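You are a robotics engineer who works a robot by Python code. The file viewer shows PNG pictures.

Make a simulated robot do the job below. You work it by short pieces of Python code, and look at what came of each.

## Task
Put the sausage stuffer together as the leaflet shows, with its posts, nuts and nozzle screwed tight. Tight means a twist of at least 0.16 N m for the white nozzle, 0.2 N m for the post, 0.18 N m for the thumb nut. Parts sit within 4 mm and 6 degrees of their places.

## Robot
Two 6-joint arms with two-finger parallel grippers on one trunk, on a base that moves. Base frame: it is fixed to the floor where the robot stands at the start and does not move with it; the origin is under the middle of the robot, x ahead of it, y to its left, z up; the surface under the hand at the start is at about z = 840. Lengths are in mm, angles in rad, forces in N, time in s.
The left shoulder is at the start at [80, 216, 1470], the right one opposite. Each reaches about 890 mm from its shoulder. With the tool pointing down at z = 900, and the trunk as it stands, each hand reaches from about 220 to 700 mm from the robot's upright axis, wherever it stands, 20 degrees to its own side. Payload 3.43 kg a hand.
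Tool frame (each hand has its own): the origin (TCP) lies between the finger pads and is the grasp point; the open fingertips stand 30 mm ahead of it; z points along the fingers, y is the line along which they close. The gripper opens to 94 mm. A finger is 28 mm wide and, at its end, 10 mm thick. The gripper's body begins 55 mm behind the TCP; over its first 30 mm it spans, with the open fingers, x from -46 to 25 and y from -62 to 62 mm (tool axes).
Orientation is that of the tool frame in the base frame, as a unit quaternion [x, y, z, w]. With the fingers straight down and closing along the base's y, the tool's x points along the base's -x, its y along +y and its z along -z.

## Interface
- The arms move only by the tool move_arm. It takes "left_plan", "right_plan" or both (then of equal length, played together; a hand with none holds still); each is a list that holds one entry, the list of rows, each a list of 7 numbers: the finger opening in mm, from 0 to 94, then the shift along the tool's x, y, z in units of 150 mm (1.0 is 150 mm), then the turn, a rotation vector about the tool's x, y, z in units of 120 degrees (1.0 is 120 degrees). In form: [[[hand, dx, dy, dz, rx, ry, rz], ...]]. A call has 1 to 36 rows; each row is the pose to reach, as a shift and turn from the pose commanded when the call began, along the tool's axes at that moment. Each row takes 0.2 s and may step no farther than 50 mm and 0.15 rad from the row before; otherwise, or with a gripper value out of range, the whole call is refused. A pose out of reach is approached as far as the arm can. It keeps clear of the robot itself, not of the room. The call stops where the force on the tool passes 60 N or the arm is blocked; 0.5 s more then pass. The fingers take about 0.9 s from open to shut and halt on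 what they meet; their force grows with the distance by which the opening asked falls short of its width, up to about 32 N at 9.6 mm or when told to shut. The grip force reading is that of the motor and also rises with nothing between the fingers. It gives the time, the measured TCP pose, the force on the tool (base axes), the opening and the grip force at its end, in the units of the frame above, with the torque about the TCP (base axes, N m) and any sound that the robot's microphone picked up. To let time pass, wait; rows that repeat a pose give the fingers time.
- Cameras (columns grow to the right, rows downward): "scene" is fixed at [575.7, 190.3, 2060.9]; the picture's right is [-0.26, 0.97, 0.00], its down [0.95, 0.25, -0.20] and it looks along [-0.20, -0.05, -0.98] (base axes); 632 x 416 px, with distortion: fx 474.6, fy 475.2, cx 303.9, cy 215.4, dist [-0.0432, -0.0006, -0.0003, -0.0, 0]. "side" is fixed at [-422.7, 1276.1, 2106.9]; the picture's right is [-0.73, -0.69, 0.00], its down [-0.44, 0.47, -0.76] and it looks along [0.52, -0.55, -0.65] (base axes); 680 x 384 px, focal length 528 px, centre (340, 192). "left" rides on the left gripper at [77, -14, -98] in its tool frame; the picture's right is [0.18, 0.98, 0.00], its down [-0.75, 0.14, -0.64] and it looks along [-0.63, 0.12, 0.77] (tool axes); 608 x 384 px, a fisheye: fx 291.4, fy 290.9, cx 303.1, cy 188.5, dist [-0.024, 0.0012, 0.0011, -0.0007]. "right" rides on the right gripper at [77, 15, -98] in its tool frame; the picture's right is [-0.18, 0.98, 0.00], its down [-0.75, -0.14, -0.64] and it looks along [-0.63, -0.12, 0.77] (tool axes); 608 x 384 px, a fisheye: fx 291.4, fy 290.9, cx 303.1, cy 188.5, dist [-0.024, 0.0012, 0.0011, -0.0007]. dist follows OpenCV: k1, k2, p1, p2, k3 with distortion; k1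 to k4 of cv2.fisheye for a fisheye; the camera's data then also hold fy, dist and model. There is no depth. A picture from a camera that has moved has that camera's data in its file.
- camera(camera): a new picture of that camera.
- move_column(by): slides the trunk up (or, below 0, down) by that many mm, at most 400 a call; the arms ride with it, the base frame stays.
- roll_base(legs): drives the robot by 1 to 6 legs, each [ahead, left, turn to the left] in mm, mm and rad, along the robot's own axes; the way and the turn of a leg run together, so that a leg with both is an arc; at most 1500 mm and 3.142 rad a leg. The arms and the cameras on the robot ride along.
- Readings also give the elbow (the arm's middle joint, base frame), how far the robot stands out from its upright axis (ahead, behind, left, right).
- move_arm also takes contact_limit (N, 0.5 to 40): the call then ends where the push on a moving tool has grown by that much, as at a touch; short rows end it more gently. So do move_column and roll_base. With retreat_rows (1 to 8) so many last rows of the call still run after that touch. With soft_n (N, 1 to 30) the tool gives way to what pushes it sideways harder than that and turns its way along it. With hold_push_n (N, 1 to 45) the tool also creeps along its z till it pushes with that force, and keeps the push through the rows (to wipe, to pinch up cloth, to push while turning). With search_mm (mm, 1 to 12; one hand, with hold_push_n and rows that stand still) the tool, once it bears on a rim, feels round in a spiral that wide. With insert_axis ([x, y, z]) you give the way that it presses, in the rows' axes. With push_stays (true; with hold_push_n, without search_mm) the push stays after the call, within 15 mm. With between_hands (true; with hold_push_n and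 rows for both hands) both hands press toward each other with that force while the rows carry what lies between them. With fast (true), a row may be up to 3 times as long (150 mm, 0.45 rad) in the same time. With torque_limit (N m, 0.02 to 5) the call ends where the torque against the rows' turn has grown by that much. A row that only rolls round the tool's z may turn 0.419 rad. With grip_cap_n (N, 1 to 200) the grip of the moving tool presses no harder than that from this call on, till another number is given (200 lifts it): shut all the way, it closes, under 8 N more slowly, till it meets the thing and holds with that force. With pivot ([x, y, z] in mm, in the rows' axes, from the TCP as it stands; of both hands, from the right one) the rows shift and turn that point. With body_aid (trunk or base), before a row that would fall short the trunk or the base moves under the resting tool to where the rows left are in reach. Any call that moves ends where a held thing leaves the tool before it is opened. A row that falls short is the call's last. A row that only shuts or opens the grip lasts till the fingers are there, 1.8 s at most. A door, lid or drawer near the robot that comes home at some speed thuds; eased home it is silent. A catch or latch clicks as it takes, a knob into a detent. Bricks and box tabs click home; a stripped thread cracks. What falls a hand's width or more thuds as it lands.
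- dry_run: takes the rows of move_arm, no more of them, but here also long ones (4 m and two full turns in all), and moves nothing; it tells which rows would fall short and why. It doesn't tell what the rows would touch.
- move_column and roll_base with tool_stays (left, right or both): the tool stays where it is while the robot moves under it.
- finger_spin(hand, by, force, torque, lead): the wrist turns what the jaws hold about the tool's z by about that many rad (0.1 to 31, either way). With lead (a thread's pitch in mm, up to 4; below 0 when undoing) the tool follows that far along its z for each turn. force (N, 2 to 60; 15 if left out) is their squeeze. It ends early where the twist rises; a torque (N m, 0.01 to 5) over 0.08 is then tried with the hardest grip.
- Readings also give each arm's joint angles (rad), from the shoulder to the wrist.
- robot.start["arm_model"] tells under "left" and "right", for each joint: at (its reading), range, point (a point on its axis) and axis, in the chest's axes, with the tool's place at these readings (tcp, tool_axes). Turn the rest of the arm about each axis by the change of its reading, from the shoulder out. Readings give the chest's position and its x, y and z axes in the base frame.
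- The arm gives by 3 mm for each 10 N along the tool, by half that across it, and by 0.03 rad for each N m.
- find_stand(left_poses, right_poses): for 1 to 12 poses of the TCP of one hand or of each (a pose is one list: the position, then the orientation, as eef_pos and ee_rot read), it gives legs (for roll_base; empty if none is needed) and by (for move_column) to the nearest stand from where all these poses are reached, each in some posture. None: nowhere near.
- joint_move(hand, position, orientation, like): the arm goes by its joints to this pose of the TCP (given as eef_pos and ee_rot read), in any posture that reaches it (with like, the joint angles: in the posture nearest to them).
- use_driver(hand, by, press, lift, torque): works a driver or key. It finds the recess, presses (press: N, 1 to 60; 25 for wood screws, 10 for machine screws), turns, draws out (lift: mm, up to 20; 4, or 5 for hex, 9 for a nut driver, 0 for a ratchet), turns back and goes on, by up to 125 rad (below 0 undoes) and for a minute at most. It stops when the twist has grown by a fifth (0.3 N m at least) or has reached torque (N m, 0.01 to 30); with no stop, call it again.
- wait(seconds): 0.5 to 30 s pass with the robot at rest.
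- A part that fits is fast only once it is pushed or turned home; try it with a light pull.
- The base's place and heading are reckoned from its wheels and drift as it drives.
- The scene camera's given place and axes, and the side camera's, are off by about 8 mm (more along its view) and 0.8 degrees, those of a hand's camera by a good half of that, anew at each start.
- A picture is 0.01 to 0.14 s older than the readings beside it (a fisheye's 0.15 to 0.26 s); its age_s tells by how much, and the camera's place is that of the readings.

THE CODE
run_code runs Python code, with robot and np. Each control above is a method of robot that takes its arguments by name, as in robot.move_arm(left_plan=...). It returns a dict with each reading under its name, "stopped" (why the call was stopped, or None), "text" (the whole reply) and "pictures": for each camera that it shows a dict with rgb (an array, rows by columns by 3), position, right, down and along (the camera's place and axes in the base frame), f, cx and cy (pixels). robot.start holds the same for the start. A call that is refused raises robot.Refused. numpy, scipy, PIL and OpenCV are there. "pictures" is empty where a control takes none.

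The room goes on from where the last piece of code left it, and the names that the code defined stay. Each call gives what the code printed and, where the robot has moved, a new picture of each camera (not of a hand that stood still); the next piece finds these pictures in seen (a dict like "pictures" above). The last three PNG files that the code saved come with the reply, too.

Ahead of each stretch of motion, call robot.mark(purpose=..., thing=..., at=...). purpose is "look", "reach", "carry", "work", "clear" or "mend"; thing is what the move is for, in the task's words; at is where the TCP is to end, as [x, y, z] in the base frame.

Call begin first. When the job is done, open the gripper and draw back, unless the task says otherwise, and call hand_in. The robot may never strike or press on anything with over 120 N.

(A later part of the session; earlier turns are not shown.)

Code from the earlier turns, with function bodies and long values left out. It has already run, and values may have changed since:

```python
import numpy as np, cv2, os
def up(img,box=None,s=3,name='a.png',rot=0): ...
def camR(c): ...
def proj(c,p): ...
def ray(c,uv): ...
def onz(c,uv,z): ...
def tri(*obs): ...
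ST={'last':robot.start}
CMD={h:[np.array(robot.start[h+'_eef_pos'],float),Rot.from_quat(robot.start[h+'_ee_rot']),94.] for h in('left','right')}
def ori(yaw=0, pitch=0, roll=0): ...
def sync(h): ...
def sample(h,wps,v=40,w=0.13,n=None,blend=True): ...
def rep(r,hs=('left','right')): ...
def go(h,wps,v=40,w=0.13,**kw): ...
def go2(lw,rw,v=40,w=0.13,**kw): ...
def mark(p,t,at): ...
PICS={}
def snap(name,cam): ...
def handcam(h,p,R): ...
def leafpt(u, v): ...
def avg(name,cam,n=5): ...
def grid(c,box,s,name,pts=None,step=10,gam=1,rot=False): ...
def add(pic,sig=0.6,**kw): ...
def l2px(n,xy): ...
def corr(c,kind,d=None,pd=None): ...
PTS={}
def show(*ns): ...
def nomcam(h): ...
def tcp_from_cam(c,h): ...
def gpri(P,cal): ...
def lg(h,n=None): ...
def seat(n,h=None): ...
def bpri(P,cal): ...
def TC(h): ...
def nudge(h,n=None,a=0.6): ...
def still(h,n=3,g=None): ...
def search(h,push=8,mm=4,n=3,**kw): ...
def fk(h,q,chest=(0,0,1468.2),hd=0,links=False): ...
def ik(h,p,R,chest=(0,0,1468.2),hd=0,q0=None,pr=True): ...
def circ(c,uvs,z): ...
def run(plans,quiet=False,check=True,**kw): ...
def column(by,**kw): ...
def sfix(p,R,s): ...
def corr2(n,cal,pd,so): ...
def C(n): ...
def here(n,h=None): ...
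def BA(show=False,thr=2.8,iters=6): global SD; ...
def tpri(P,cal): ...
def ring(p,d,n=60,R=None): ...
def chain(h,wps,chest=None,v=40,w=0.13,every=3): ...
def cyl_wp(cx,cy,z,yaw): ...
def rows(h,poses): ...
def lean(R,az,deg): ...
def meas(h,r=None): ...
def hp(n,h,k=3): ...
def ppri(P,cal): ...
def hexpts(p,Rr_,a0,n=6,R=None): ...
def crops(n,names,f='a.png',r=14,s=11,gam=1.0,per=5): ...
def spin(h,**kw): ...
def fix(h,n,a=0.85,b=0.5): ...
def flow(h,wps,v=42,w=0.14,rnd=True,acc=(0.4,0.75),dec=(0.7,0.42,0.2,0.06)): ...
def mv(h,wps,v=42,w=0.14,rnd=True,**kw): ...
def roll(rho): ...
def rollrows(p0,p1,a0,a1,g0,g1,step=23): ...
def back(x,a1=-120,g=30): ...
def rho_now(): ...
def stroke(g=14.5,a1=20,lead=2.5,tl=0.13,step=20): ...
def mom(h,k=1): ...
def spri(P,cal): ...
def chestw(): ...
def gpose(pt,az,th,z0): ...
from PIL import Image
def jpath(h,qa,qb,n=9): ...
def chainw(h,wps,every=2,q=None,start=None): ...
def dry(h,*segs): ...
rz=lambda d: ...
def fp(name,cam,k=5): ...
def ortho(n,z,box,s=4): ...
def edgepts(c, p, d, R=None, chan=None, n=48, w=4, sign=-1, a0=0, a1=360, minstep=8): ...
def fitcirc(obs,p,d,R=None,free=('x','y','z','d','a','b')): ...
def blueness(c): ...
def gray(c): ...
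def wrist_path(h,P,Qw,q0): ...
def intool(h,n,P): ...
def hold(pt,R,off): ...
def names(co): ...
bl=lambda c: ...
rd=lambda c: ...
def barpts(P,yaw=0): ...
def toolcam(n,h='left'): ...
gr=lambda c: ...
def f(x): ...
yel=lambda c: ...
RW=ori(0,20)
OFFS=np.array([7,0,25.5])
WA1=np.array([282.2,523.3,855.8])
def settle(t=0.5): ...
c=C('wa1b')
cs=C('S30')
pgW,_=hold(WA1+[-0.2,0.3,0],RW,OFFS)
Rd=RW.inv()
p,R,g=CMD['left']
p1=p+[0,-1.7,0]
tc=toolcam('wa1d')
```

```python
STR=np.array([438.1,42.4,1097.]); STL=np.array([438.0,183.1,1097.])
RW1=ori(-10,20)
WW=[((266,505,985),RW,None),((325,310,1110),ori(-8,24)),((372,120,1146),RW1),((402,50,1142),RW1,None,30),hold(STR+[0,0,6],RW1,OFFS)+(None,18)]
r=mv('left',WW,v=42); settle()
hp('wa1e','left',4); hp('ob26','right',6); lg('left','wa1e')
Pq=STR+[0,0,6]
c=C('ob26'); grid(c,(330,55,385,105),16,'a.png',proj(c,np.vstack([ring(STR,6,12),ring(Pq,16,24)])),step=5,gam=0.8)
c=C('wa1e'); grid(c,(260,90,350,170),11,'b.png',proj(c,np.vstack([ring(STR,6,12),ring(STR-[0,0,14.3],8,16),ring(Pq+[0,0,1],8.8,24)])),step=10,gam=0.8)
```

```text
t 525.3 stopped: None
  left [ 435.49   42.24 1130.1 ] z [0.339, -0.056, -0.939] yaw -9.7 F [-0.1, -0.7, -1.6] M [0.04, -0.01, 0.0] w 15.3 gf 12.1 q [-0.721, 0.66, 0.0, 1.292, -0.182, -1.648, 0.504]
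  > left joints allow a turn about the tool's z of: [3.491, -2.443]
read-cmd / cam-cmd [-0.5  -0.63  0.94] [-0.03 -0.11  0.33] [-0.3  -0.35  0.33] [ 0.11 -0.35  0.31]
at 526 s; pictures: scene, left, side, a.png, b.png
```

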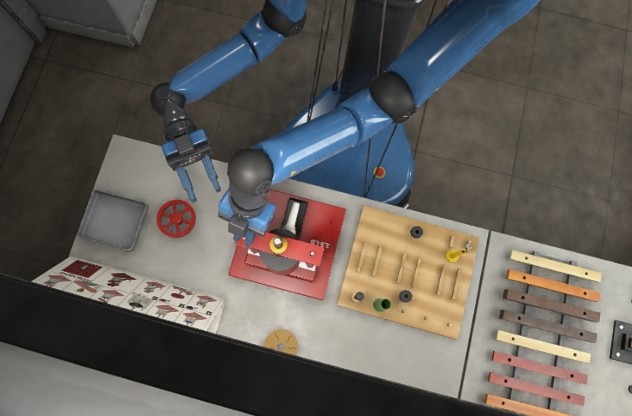

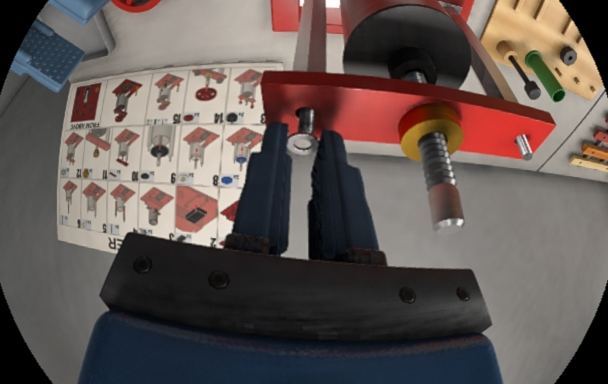

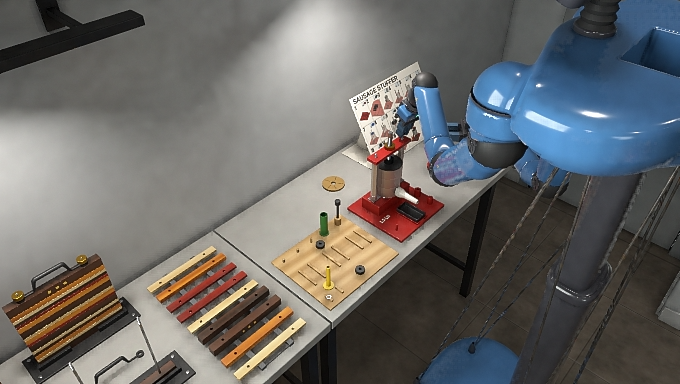

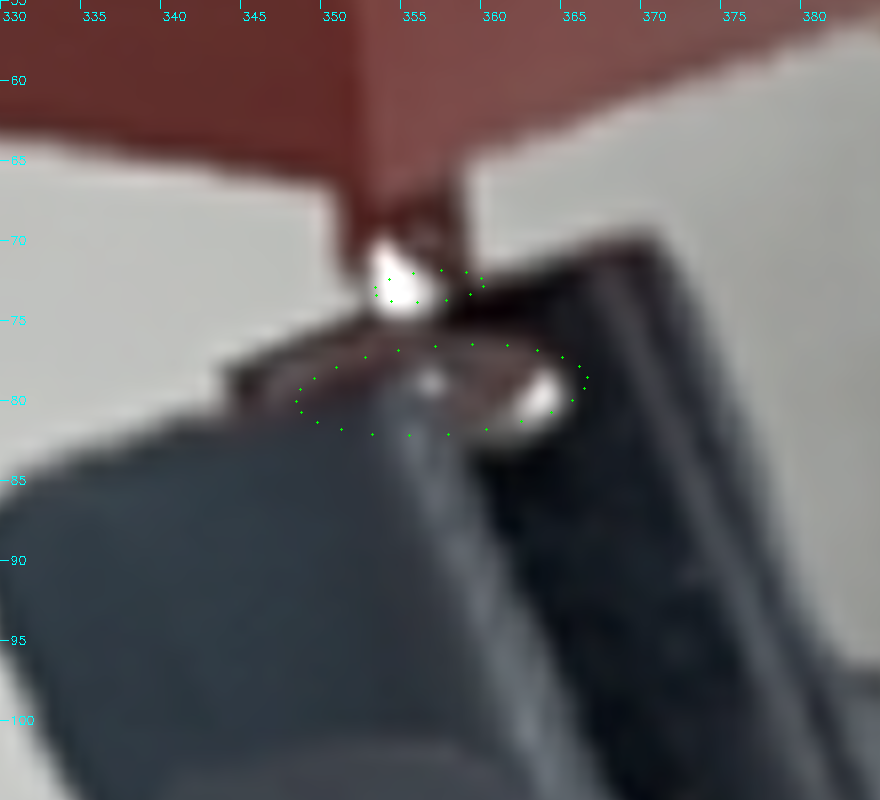

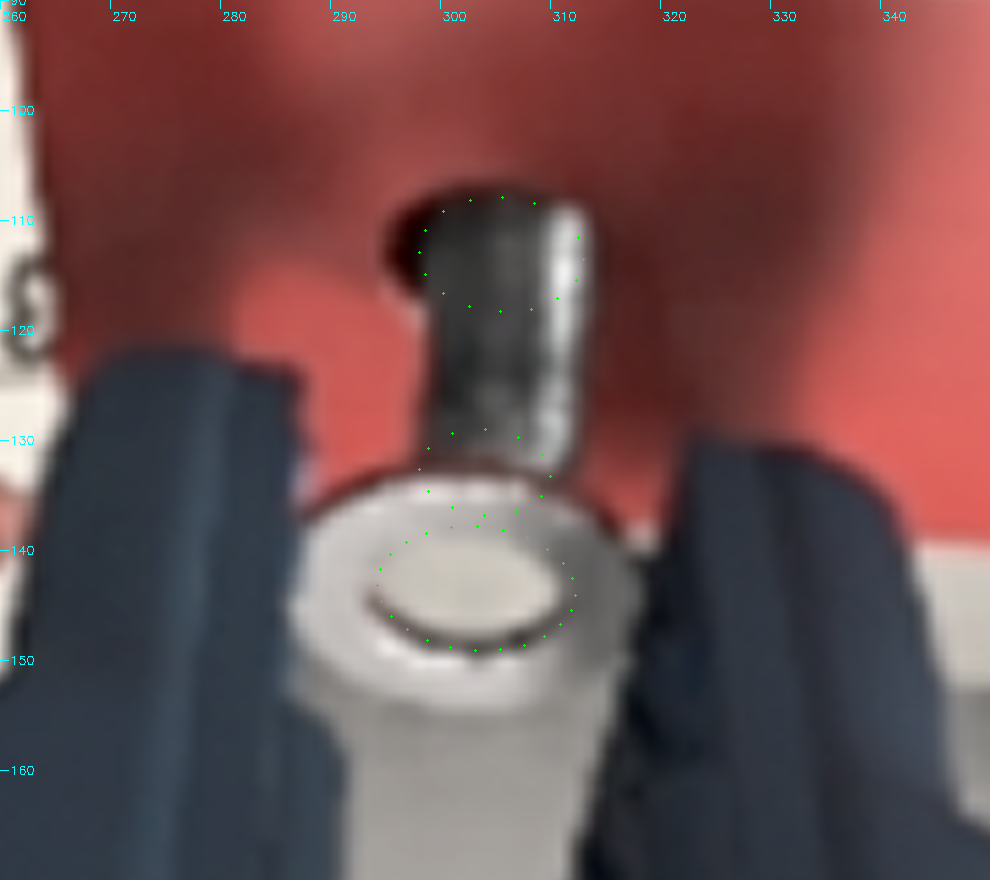

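```python
p,R,g=CMD['left']; p1=p+[0.3,0.4,0]; z0_=meas('left')[0][2]
r=go('left',[(p1+[0,0,-12.5],R,g,2)],contact_limit=2.5); settle()
print('went down',z0_-meas('left')[0][2])
hp('wa1f','left',4); hp('ob27','right',6); lg('left','wa1f')
c=C('wa1f'); grid(c,(260,90,350,180),11,'b.png',None,step=10,gam=0.8)
```

```text
t 527.5 stopped: None
  left [ 435.49   42.64 1116.7 ] z [0.339, -0.056, -0.939] yaw -9.7 F [-1.0, 0.2, -0.1] M [0.01, 0.01, -0.01] w 15.3 gf 12.1 q [-0.721, 0.651, 0.0, 1.267, -0.18, -1.616, 0.51]
  > left joints allow a turn about the tool's z of: [3.491, -2.443]
went down 13.599999999999909
read-cmd / cam-cmd [-0.8  -0.53 -0.16] [ 0.08 -0.12  0.35] [-0.46  0.49 -0.62] [ 0.05 -0.21  0.32]
at 528 s; pictures: scene, left, side, b.png
```

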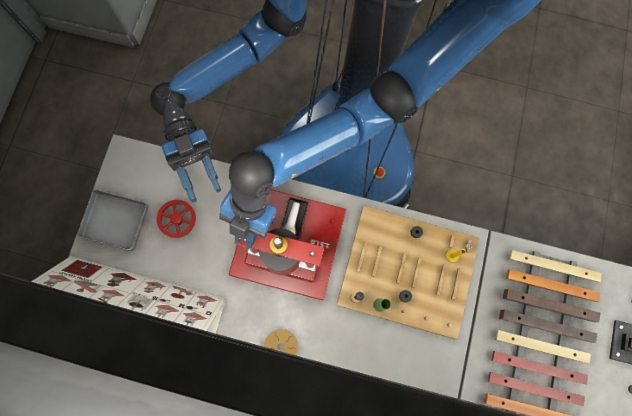

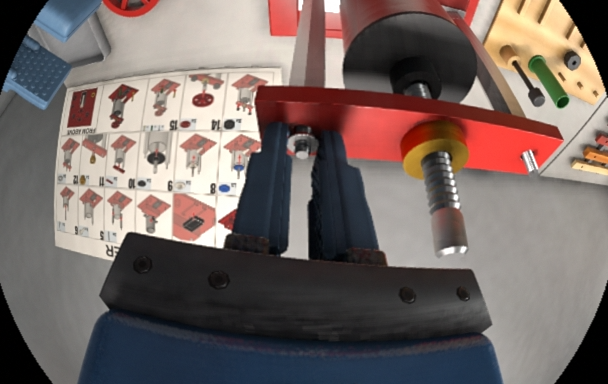

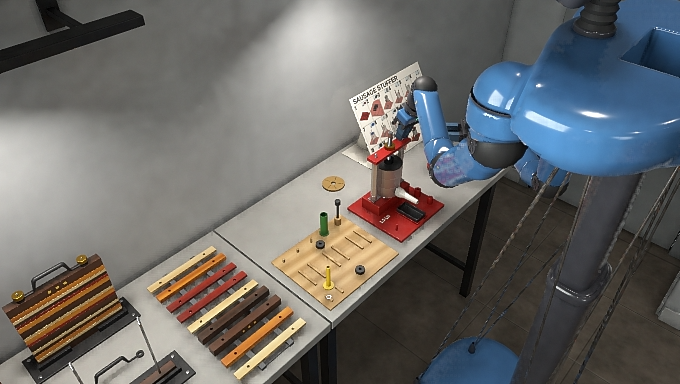

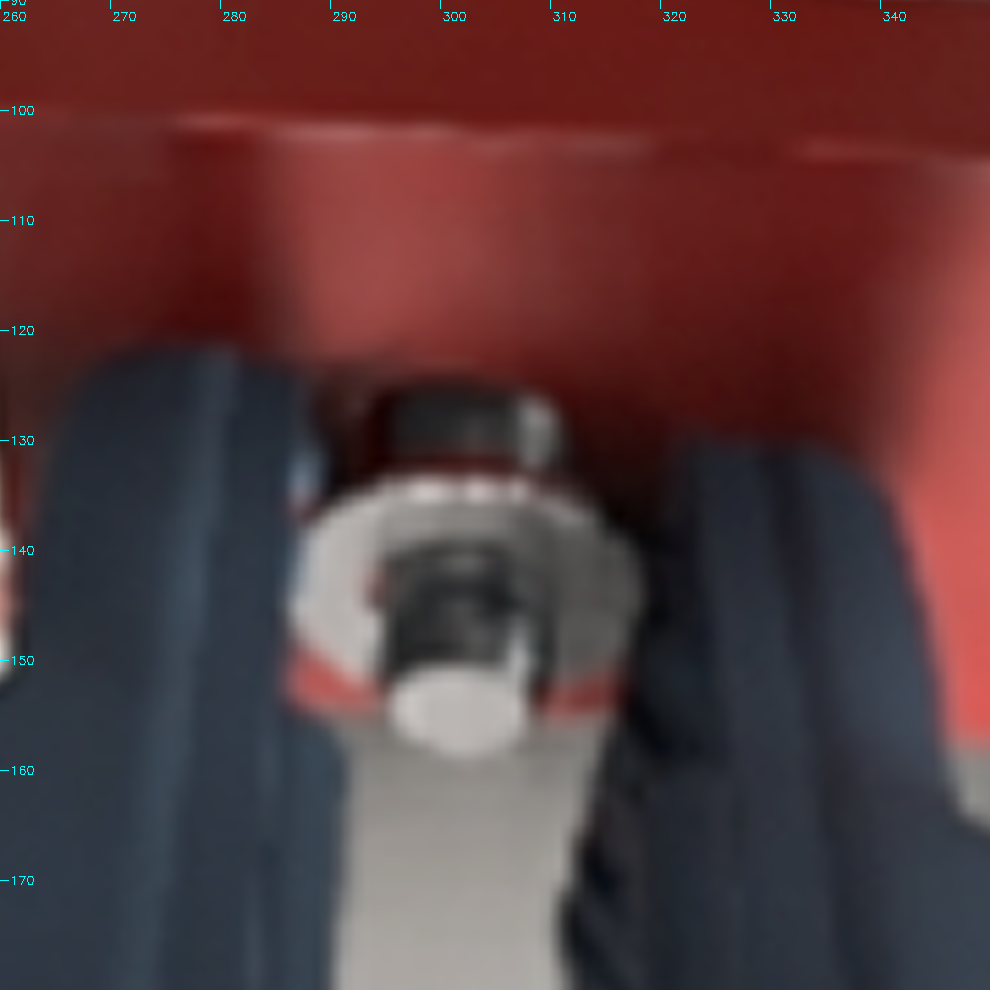

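```python
p,R,g=CMD['left']
mark('clear','washer',p+[-35,8,25])
r=run({'left':[(p,R,28)]},quiet=True); settle()
hp('wa1g','left',3)
WA2=np.array([283.1,568.8,855.8]); pgW,_=hold(WA2,RW,OFFS); preW=pgW+[-6,0,36]
mark('reach','washer',pgW)
r=mv('left',[(p+[-8,2,18],R,28,16),((392,58,1143),R,30,32),((368,130,1142),R,30),((322,320,1100),ori(-6,23),30),((272,530,990),RW,30),(preW,RW,30)]); settle()
hp('wa2a','left',4); fp('S32','scene',8); lg('left','wa2a')
a=grid(C('wa1g'),(260,90,350,180),7,None,None,step=10,gam=0.8)
c=C('wa2a'); b=grid(c,(260,60,350,150),7,None,proj(c,np.vstack([ring(WA2+[0,0,1],16,30)])),step=10,gam=1.2)
Image.fromarray(np.hstack([a,b])).save('a.png')
```

```text
t 533.9 stopped: None
  left [272.29 570.   918.3 ] z [0.344, 0.001, -0.939] yaw 0.2 F [0.0, -0.2, 0.0] M [0.03, 0.01, -0.02] w 30.4 gf 0.0 q [0.513, -0.154, 0.0, 1.756, 0.178, -1.297, -0.538]
  > left joints allow a turn about the tool's z of: [2.443, -3.491]
read-cmd / cam-cmd [-2.87  1.    0.14] [-0.02 -0.15  0.23] [-0.6   2.14 -0.52] [-0.06 -0.27  0.18]
at 534 s; pictures: scene, left, side, a.png
```

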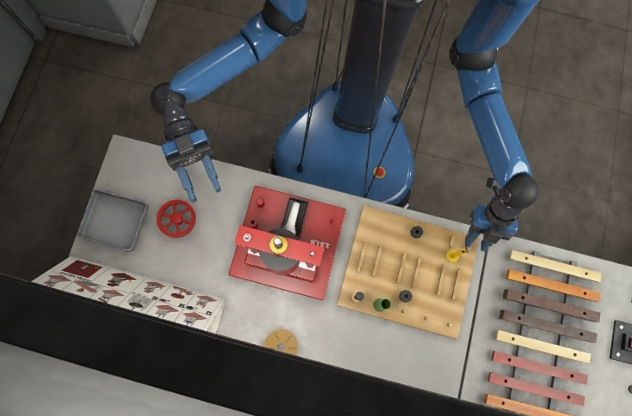

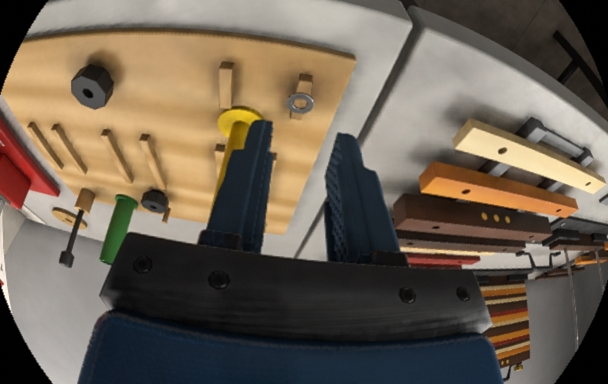

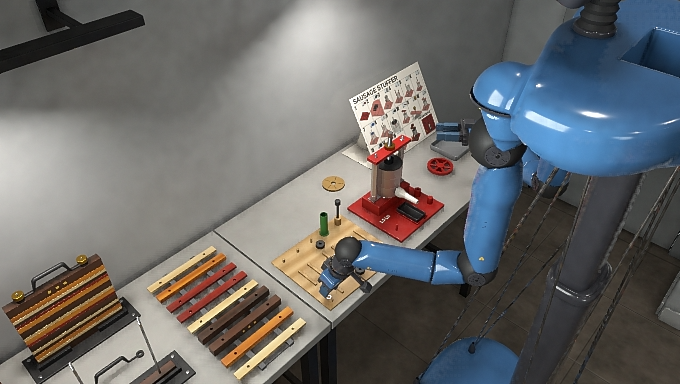

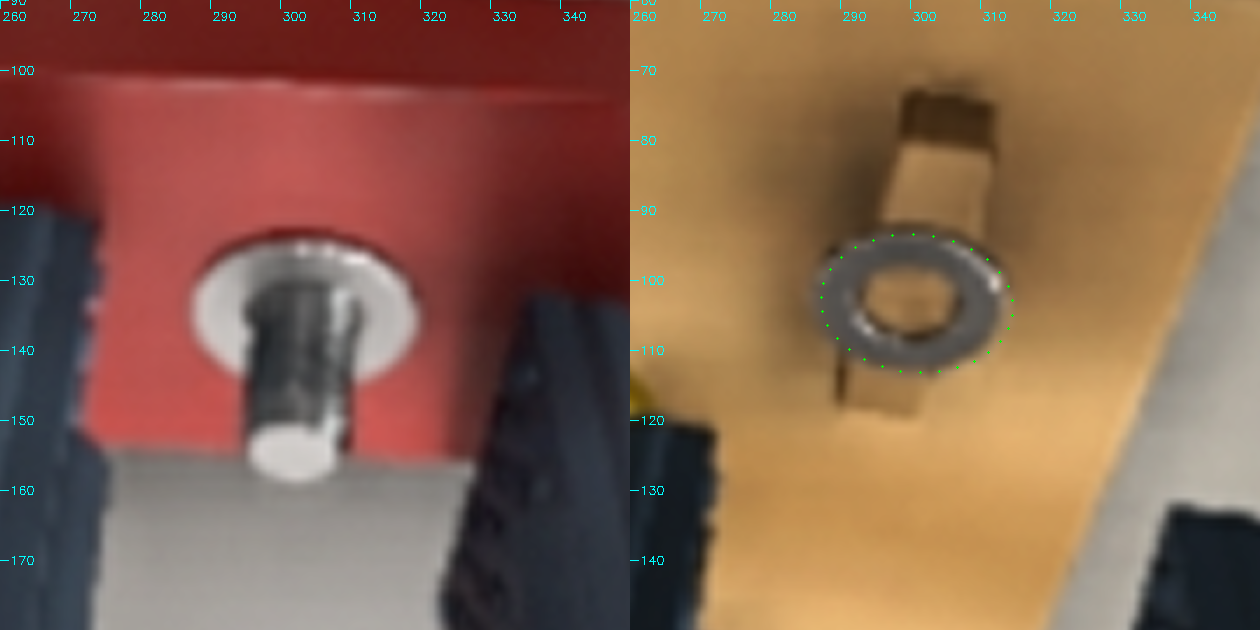

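```python
pgW=pgW+[0.4,-2.3,0]
r=mv('left',[(pgW,RW,26)],v=16); settle()
hp('wa2b','left',4); lg('left','wa2b'); tc=toolcam('wa2b')
grid(tc,(240,90,370,190),9,'a.png',proj(tc,np.vstack([ring(OFFS+Rd.apply([0,0,1]),16,30,Rd),ring(OFFS+Rd.apply([0,0,1]),8.8,20,Rd)])),step=10,gam=0.8)
```

```text
t 535.9 stopped: None
  left [278.59 568.62 883.3 ] z [0.343, -0.001, -0.939] yaw 0.1 F [-0.2, 0.1, 0.2] M [-0.03, 0.03, -0.01] w 26.8 gf 0.1 q [0.497, -0.129, 0.0, 1.62, 0.18, -1.187, -0.543]
  > left joints allow a turn about the tool's z of: [2.443, -3.491]
read-cmd / cam-cmd [-2.87  2.12  1.24] [-0.11 -0.04  0.1 ] [-1.47  2.36  0.04] [-0.06 -0.2   0.12]
at 536 s; pictures: scene, left, side, a.png
```

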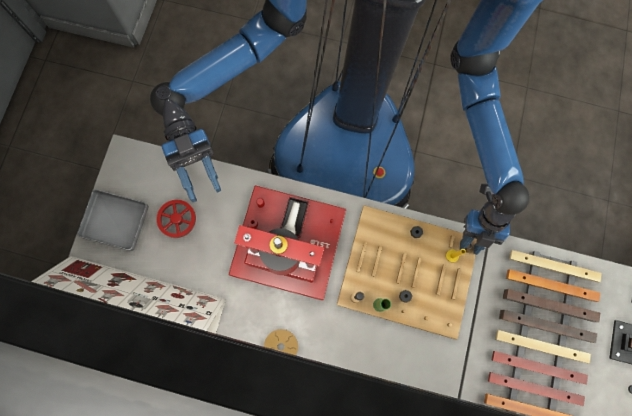

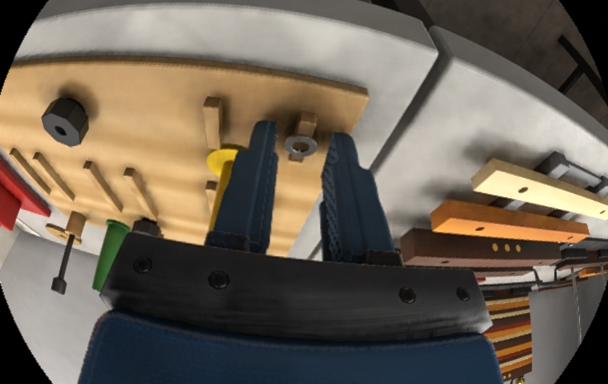

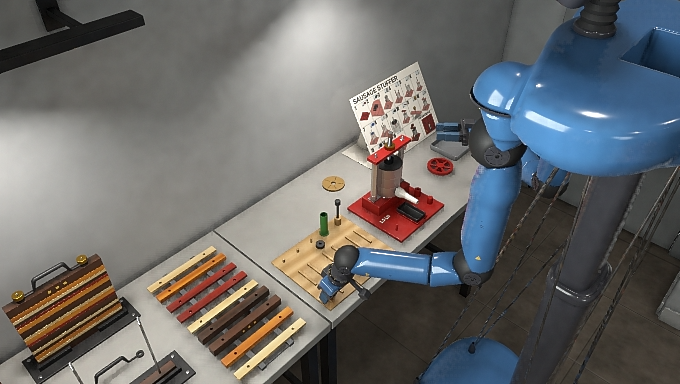

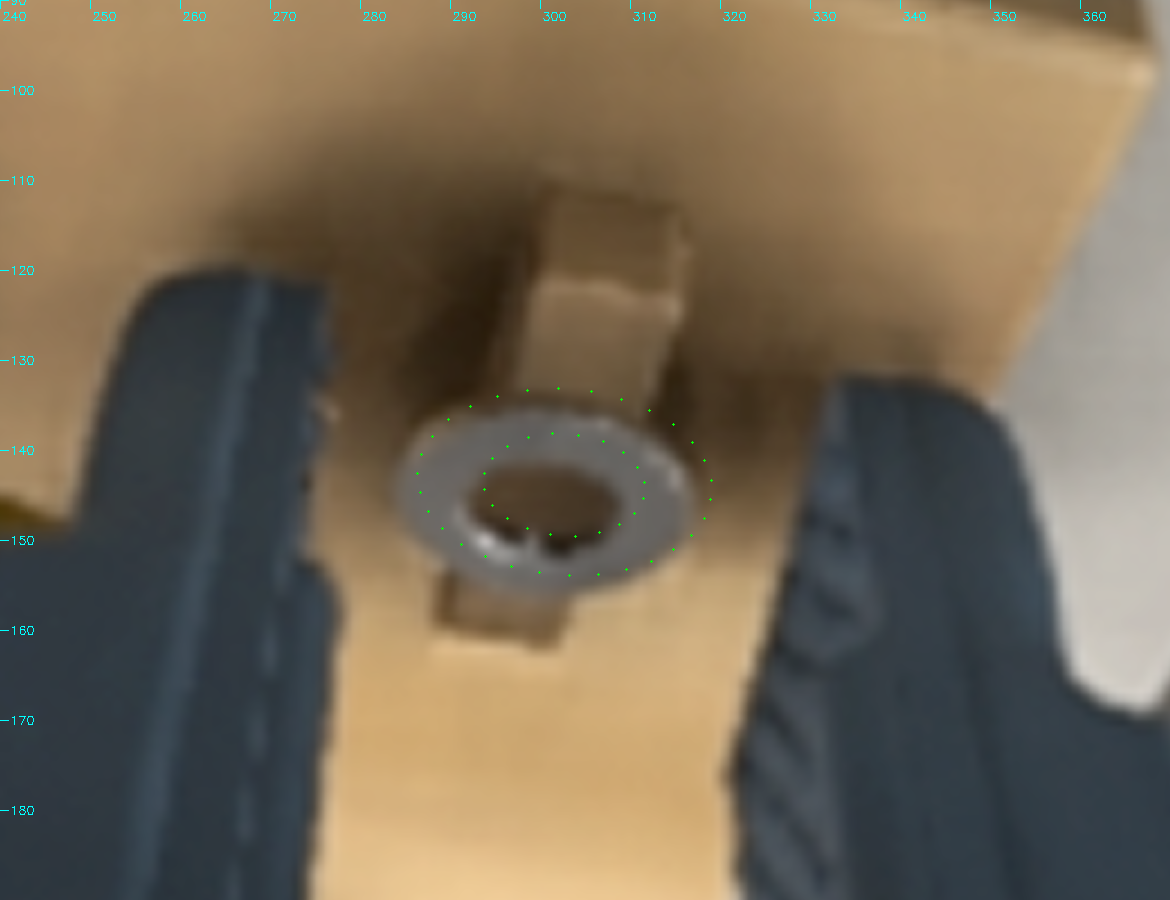

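```python
p,R,g=CMD['left']
run({'left':[(p,R,0)]},grip_cap_n=14)
hp('wa2c','left',4)
OFFS2=OFFS+Rd.apply([1.7,0,0]); RW2=ori(-25,20)
mark('carry','washer',hold(STL+[0,0,-6.5],RW2,OFFS2)[0])
WW=[(p+[-4,0,20],R,None,16),((268,552,985),RW,None),((350,370,1105),ori(-15,23)),((415,215,1143),RW2,None,34),hold(STL+[0,0,6],RW2,OFFS2)+(None,18)]
r=mv('left',WW,v=42); settle()
hp('wa2d','left',4); hp('ob28','right',6); lg('left','wa2d')
Pq=STL+[0,0,6]
c=C('ob28'); grid(c,(410,28,465,78),16,'a.png',proj(c,np.vstack([ring(STL,6,12),ring(Pq,16,24)])),step=5,gam=0.8)
c=C('wa2d'); grid(c,(260,90,350,170),11,'b.png',proj(c,np.vstack([ring(STL,6,12),ring(STL-[0,0,14.3],8,16),ring(Pq+[0,0,1],8.8,24)])),step=10,gam=0.8)
```

```text
t 537.8 stopped: None
  left [279.09 568.52 883.4 ] z [0.343, 0.001, -0.939] yaw 0.2 F [-0.4, 0.1, -0.5] M [-0.01, -0.04, -0.01] w 15.3 gf 12.1 q [0.497, -0.127, 0.0, 1.618, 0.18, -1.187, -0.543]
  > left_mean force: [0.03, -0.1, 0.02]
  > right_mean force: [0.24, -0.13, 0.05]
  > left joints allow a turn about the tool's z of: [2.443, -3.491]
t 542.1 stopped: None
  left [ 434.79  185.34 1130.  ] z [0.314, -0.143, -0.939] yaw -24.6 F [0.1, 1.0, -0.3] M [-0.01, -0.02, 0.01] w 15.3 gf 12.1 q [-0.459, 0.431, 0.0, 1.691, -0.01, -1.772, 0.017]
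  > left joints allow a turn about the tool's z of: [2.967, -2.967]
read-cmd / cam-cmd [0.38 0.62 0.74] [-0.01 -0.16  0.39] [ 0.07 -0.06  0.12] [ 0.1  -0.16  0.35]
at 543 s; pictures: scene, left, side, a.png, b.png
```

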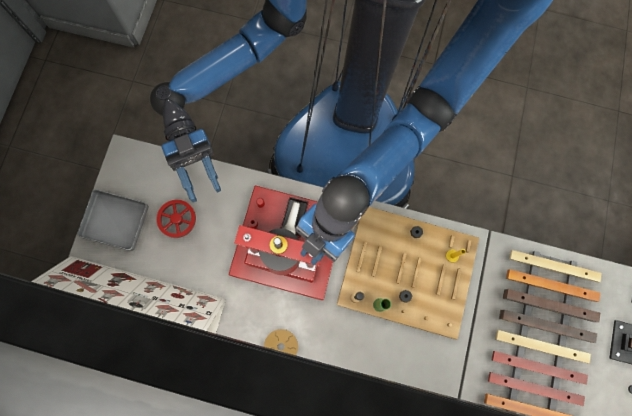

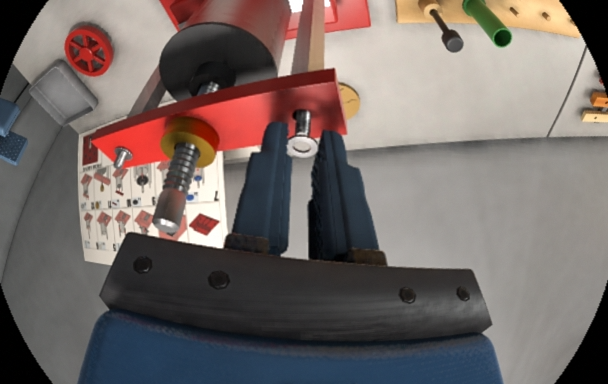

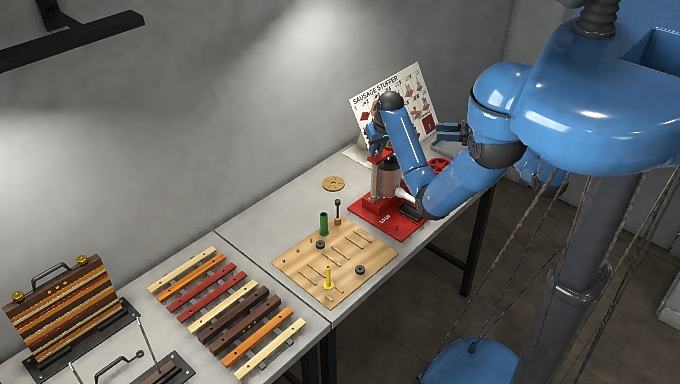

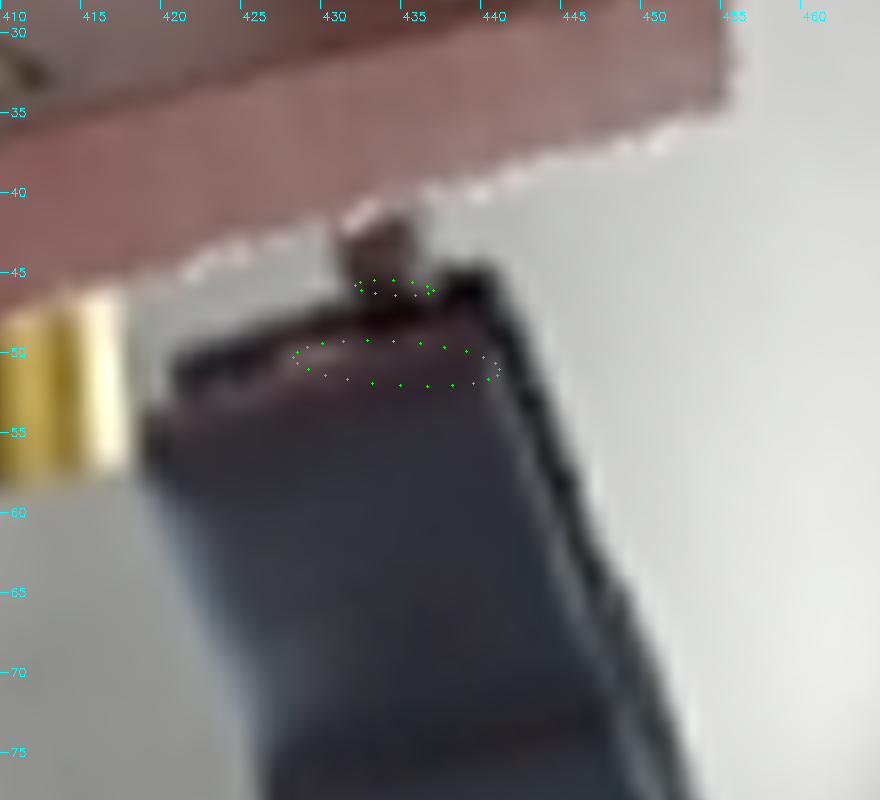

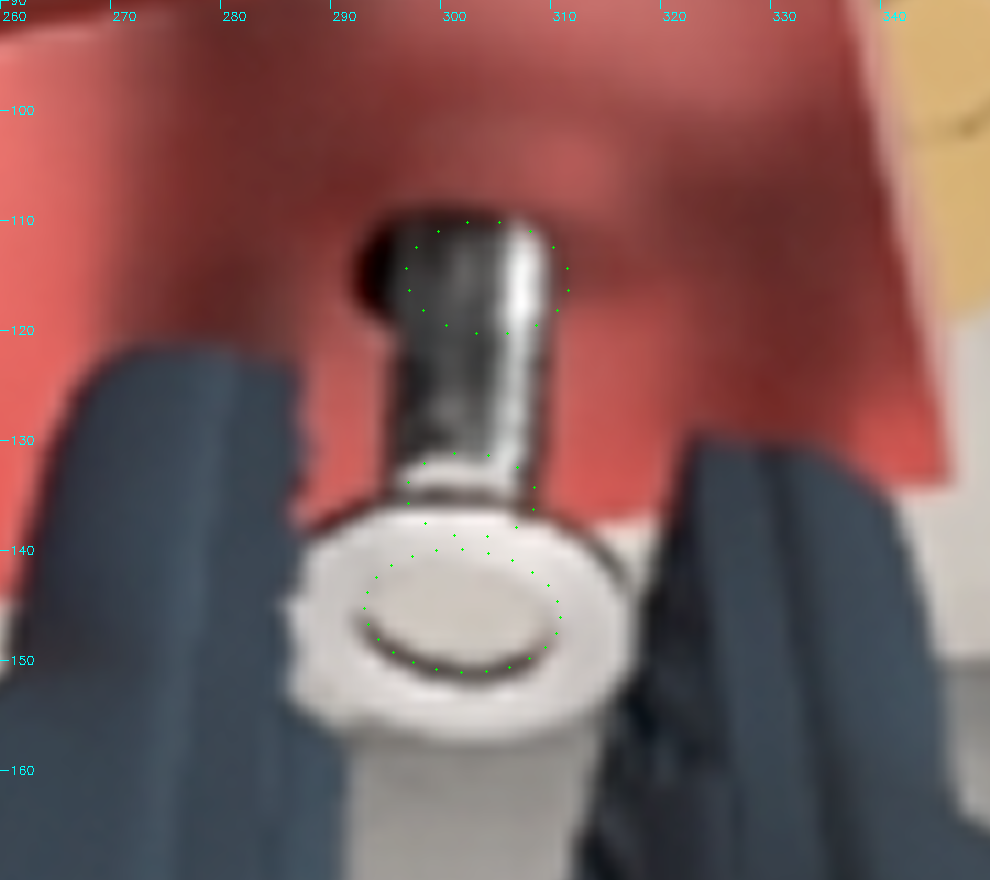

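```python
p,R,g=CMD['left']; p1=p+[-0.3,-0.2,0]; z0_=meas('left')[0][2]
r=go('left',[(p1+[0,0,-12.3],R,g,2)],contact_limit=2.5); settle()
print('went down',z0_-meas('left')[0][2])
hp('wa2e','left',4); lg('left','wa2e')
c=C('wa2e'); grid(c,(260,90,350,180),9,'b.png',None,step=10,gam=0.8)
# thumb nut geometry from earlier close pictures
ims=[]
for n,k in (('wa2b','nutB'),('bu2','nutB'),('wa1c','nutB'),('bl2','nutA'),('ld2','nutA'),('bl1','nutA')):
    c=C(n); uv=proj(c,PTS[k])[0]; x0,y0=int(uv[0])-40,int(uv[1])-48
    ims.append(grid(c,(x0,y0,x0+80,y0+80),5,None,proj(c,np.vstack([ring(PTS[k],33,16),ring(PTS[k]-[0,0,20],33,16)])),step=20,gam=0.6))
Image.fromarray(np.vstack([np.hstack(ims[:3]),np.hstack(ims[3:])])).save('a.png')
```

```text
t 544.3 stopped: stopped in row 6 (left hand): the force on the tool changed by as much as was asked; the commanded pose now lies on the row's line, as far along as the tool got
  left [ 432.89  185.24 1123.6 ] z [0.314, -0.143, -0.939] yaw -24.6 F [0.0, -0.4, -0.6] M [-0.01, 0.04, -0.01] w 15.3 gf 11.9 q [-0.457, 0.422, 0.0, 1.682, -0.009, -1.754, 0.017]
  > left joints allow a turn about the tool's z of: [2.967, -2.967]
  > stopped in row 6 (left hand): the force on the tool changed by as much as was asked; the commanded pose now lies on the row's line, as far along as the tool got
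went down 6.399999999999864
read-cmd / cam-cmd [0.  0.  0.1] [0. 0. 0.] [ 1.2   1.11 -0.7 ] [ 0.05 -0.11 -0.06]
at 545 s; pictures: scene, left, side, b.png, a.png
```

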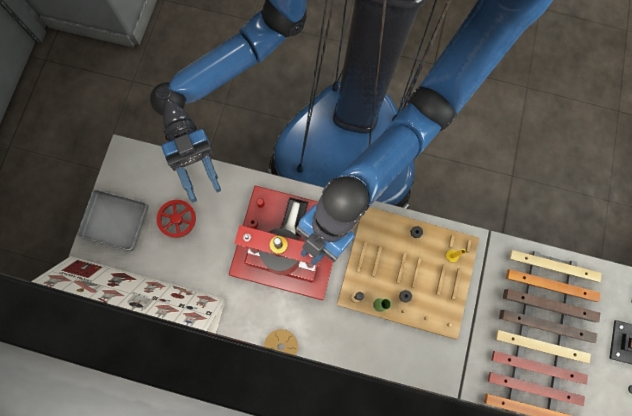

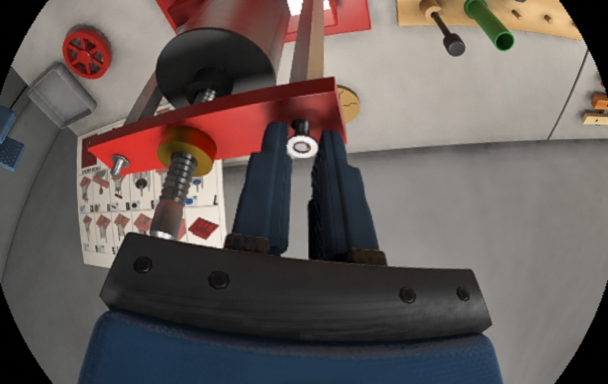

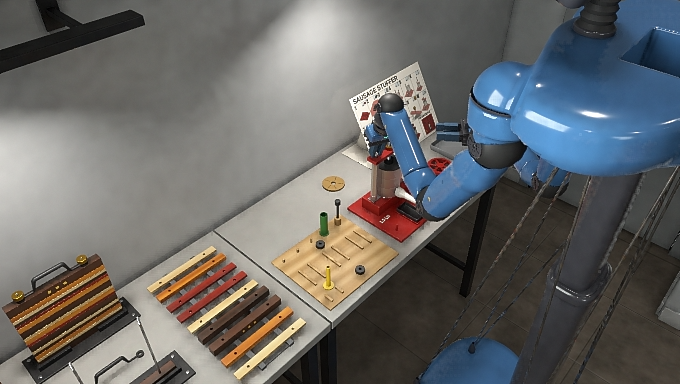

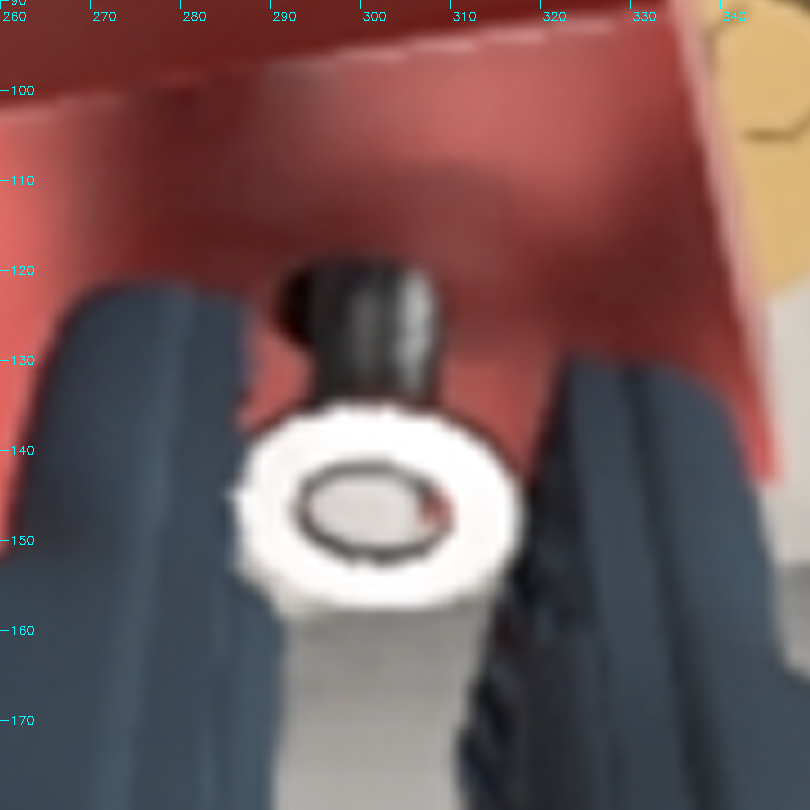

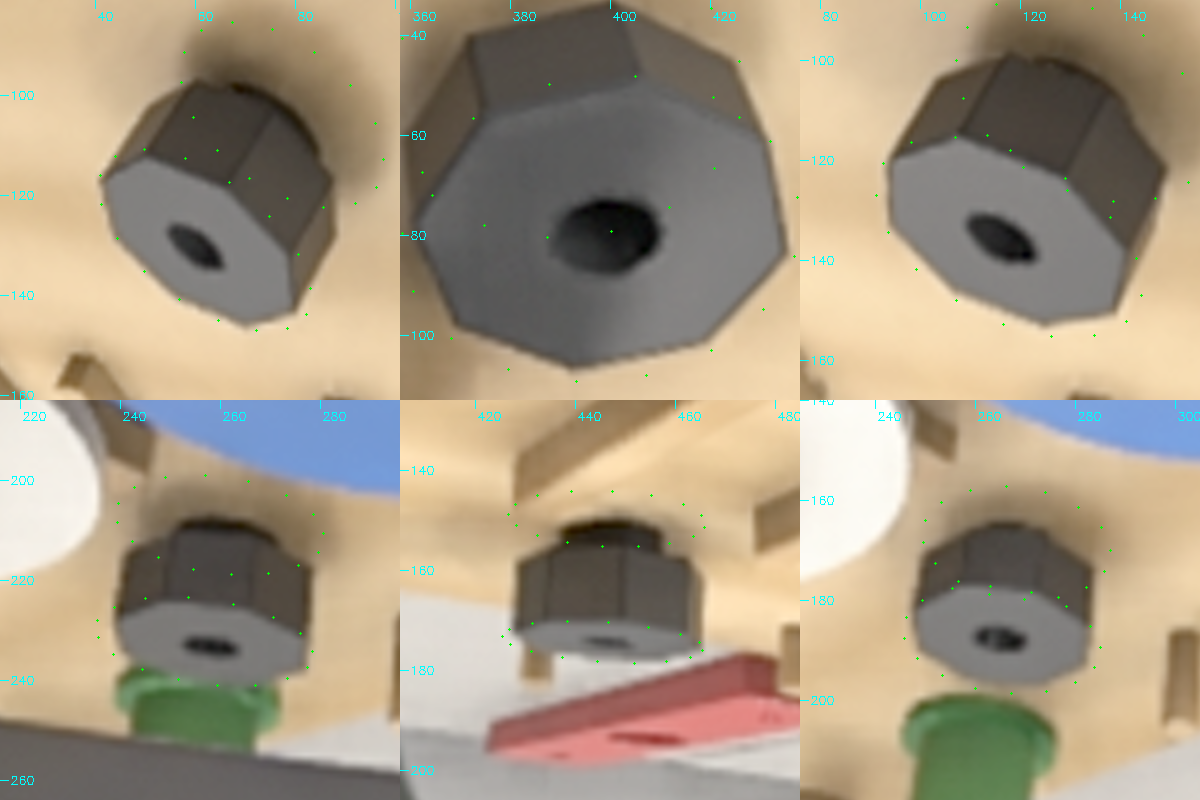

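```python
p,R,g=CMD['left']; p1=p+[0.4,-0.7,0]; z0_=meas('left')[0][2]
r=go('left',[(p1+[0,0,0.2],R,g,1),(p1+[0,0,-6.3],R,g,1.3)],contact_limit=4); settle()
print('went down',z0_-meas('left')[0][2])
hp('wa2f','left',4); lg('left','wa2f')
c=C('wa2f'); grid(c,(260,90,350,180),9,'b.png',None,step=10,gam=0.8)
```

```text
t 546.4 stopped: None
  left [ 434.79  185.44 1116.9 ] z [0.314, -0.143, -0.939] yaw -24.6 F [0.1, 0.0, 0.8] M [0.02, 0.03, 0.01] w 15.3 gf 11.9 q [-0.457, 0.417, 0.0, 1.667, -0.009, -1.733, 0.017]
  > left joints allow a turn about the tool's z of: [2.967, -2.967]
went down 6.900000000000091
read-cmd / cam-cmd [ 1.5  0.9 -0.5] [0. 0. 0.] [ 0.67  1.11 -1.8 ] [ 0.16  0.03 -0.02]
at 547 s; pictures: scene, left, side, b.png
```

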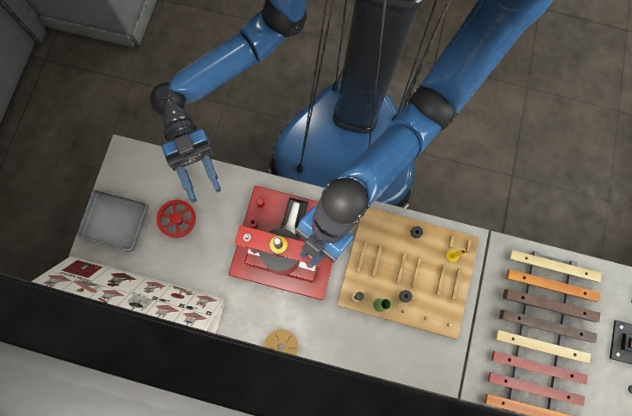

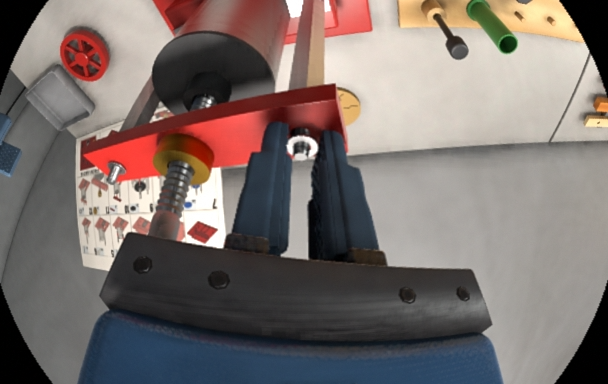

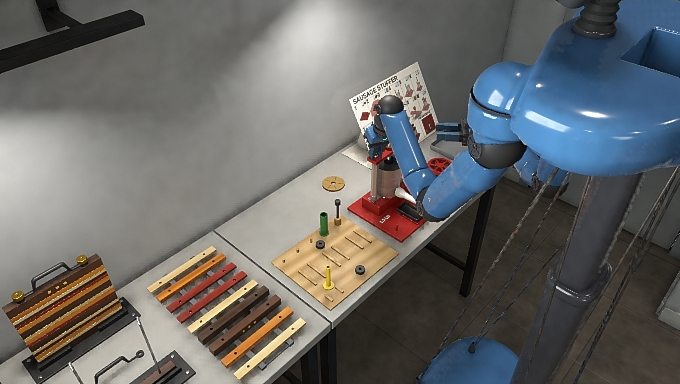

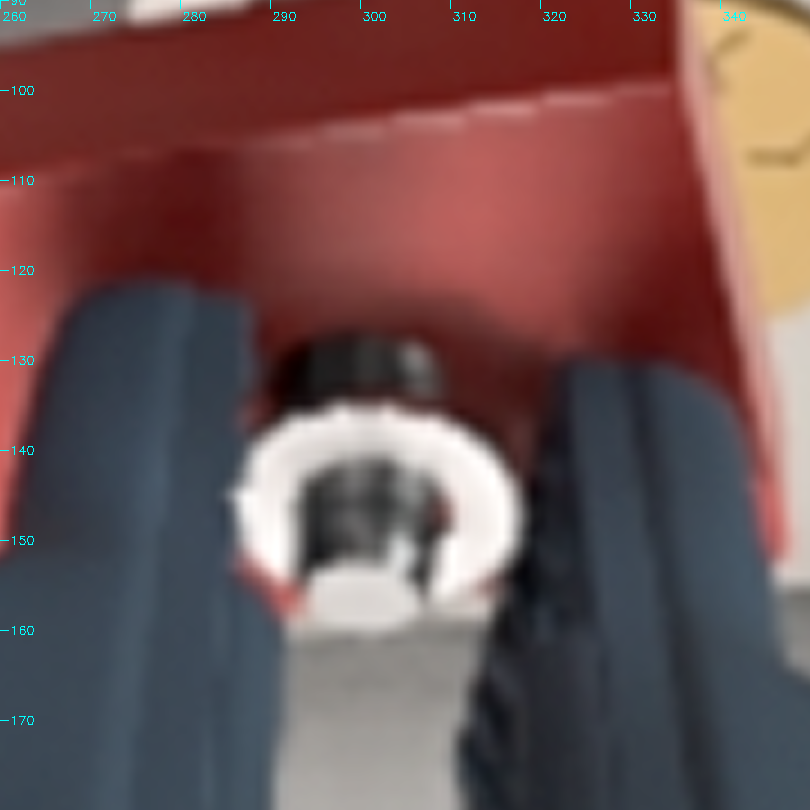

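```python
p,R,g=CMD['left']
mark('clear','washer',p+[-25,20,30])
r=run({'left':[(p,R,28)]},quiet=True); settle()
hp('wa2g','left',3); grid(C('wa2g'),(260,90,350,180),7,'b.png',None,step=10,gam=0.8)
def octa(n,uvs,z=865.8):
    c=C(n); Q=np.array([onz(c,uv,z)[:2] for uv in uvs]); m=Q.mean(0); d=Q-m; a=np.degrees(np.angle(np.exp(8j*np.arctan2(d[:,1],d[:,0])).mean()))/8
    print(n,'centre',m.round(1),'radius',np.linalg.norm(d,axis=1).round(1),'corner az %.1f'%a); return m,a
octa('bu2',[(375,57.5),(406,49),(431.5,61.5),(435.5,84),(419,102),(393,107),(369,98),(361,77)])
octa('wa1c',[(107.5,115),(129,123),(140.5,137.5),(138.5,150.5),(125,153),(107,147),(94,133),(93.5,119.5)])
ch,hd=chestw(); print(ch)
for S_ in(STR,STL):
    for z in(1116,1128,1134,1140):
        ik('left',np.array([S_[0],S_[1],z]),ori(-30),ch,hd)
c=C('ld1'); uv=proj(c,PTS['nutA'])[0]
a=grid(C('left2'),(250,120,295,165),14,None,None,step=5,gam=0.7); b=grid(C('bl1'),(243,160,288,205),14,None,None,step=5,gam=0.7)
Image.fromarray(np.hstack([a,b])).save('a.png')
```

```text
bu2 centre [282.6 429.5] radius [15.3 15.7 15.8 15.8 15.9 15.6 15.7 15.6] corner az -1.6
wa1c centre [281.7 429.1] radius [15.7 16.1 15.3 15.4 15.6 16.4 15.6 15.7] corner az -0.9
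[-137.15  205.74 1501.6 ]
left [ 438.   42. 1116.] q [-0.66  0.9   0.84  0.   -1.74  0.13] err 0.0 elbow [ 184.  236. 1304.]
left [ 438.   42. 1128.] q [-0.66  0.9   0.87  0.   -1.77  0.13] err 0.0 elbow [ 185.  236. 1306.]
left [ 438.   42. 1134.] q [-0.66  0.9   0.89  0.   -1.79  0.13] err 0.0 elbow [ 185.  235. 1306.]
left [ 438.   42. 1140.] q [-0.66  0.91  0.9   0.   -1.8   0.13] err 0.0 elbow [ 186.  235. 1307.]
left [ 438.  183. 1116.] q [-0.46  0.63  1.34  0.   -1.97 -0.08] err 0.0 elbow [ 161.  316. 1232.]
left [ 438.  183. 1128.] q [-0.46  0.64  1.36  0.   -2.   -0.08] err 0.0 elbow [ 164.  315. 1234.]
left [ 438.  183. 1134.] q [-0.46  0.65  1.36  0.   -2.01 -0.08] err 2.1 elbow [ 165.  314. 1236.]
left [ 438.  183. 1140.] q [-0.46  0.66  1.36  0.   -2.01 -0.08] err 6.0 elbow [ 167.  313. 1238.]
at 548 s; pictures: scene, left, side, b.png, a.png
```

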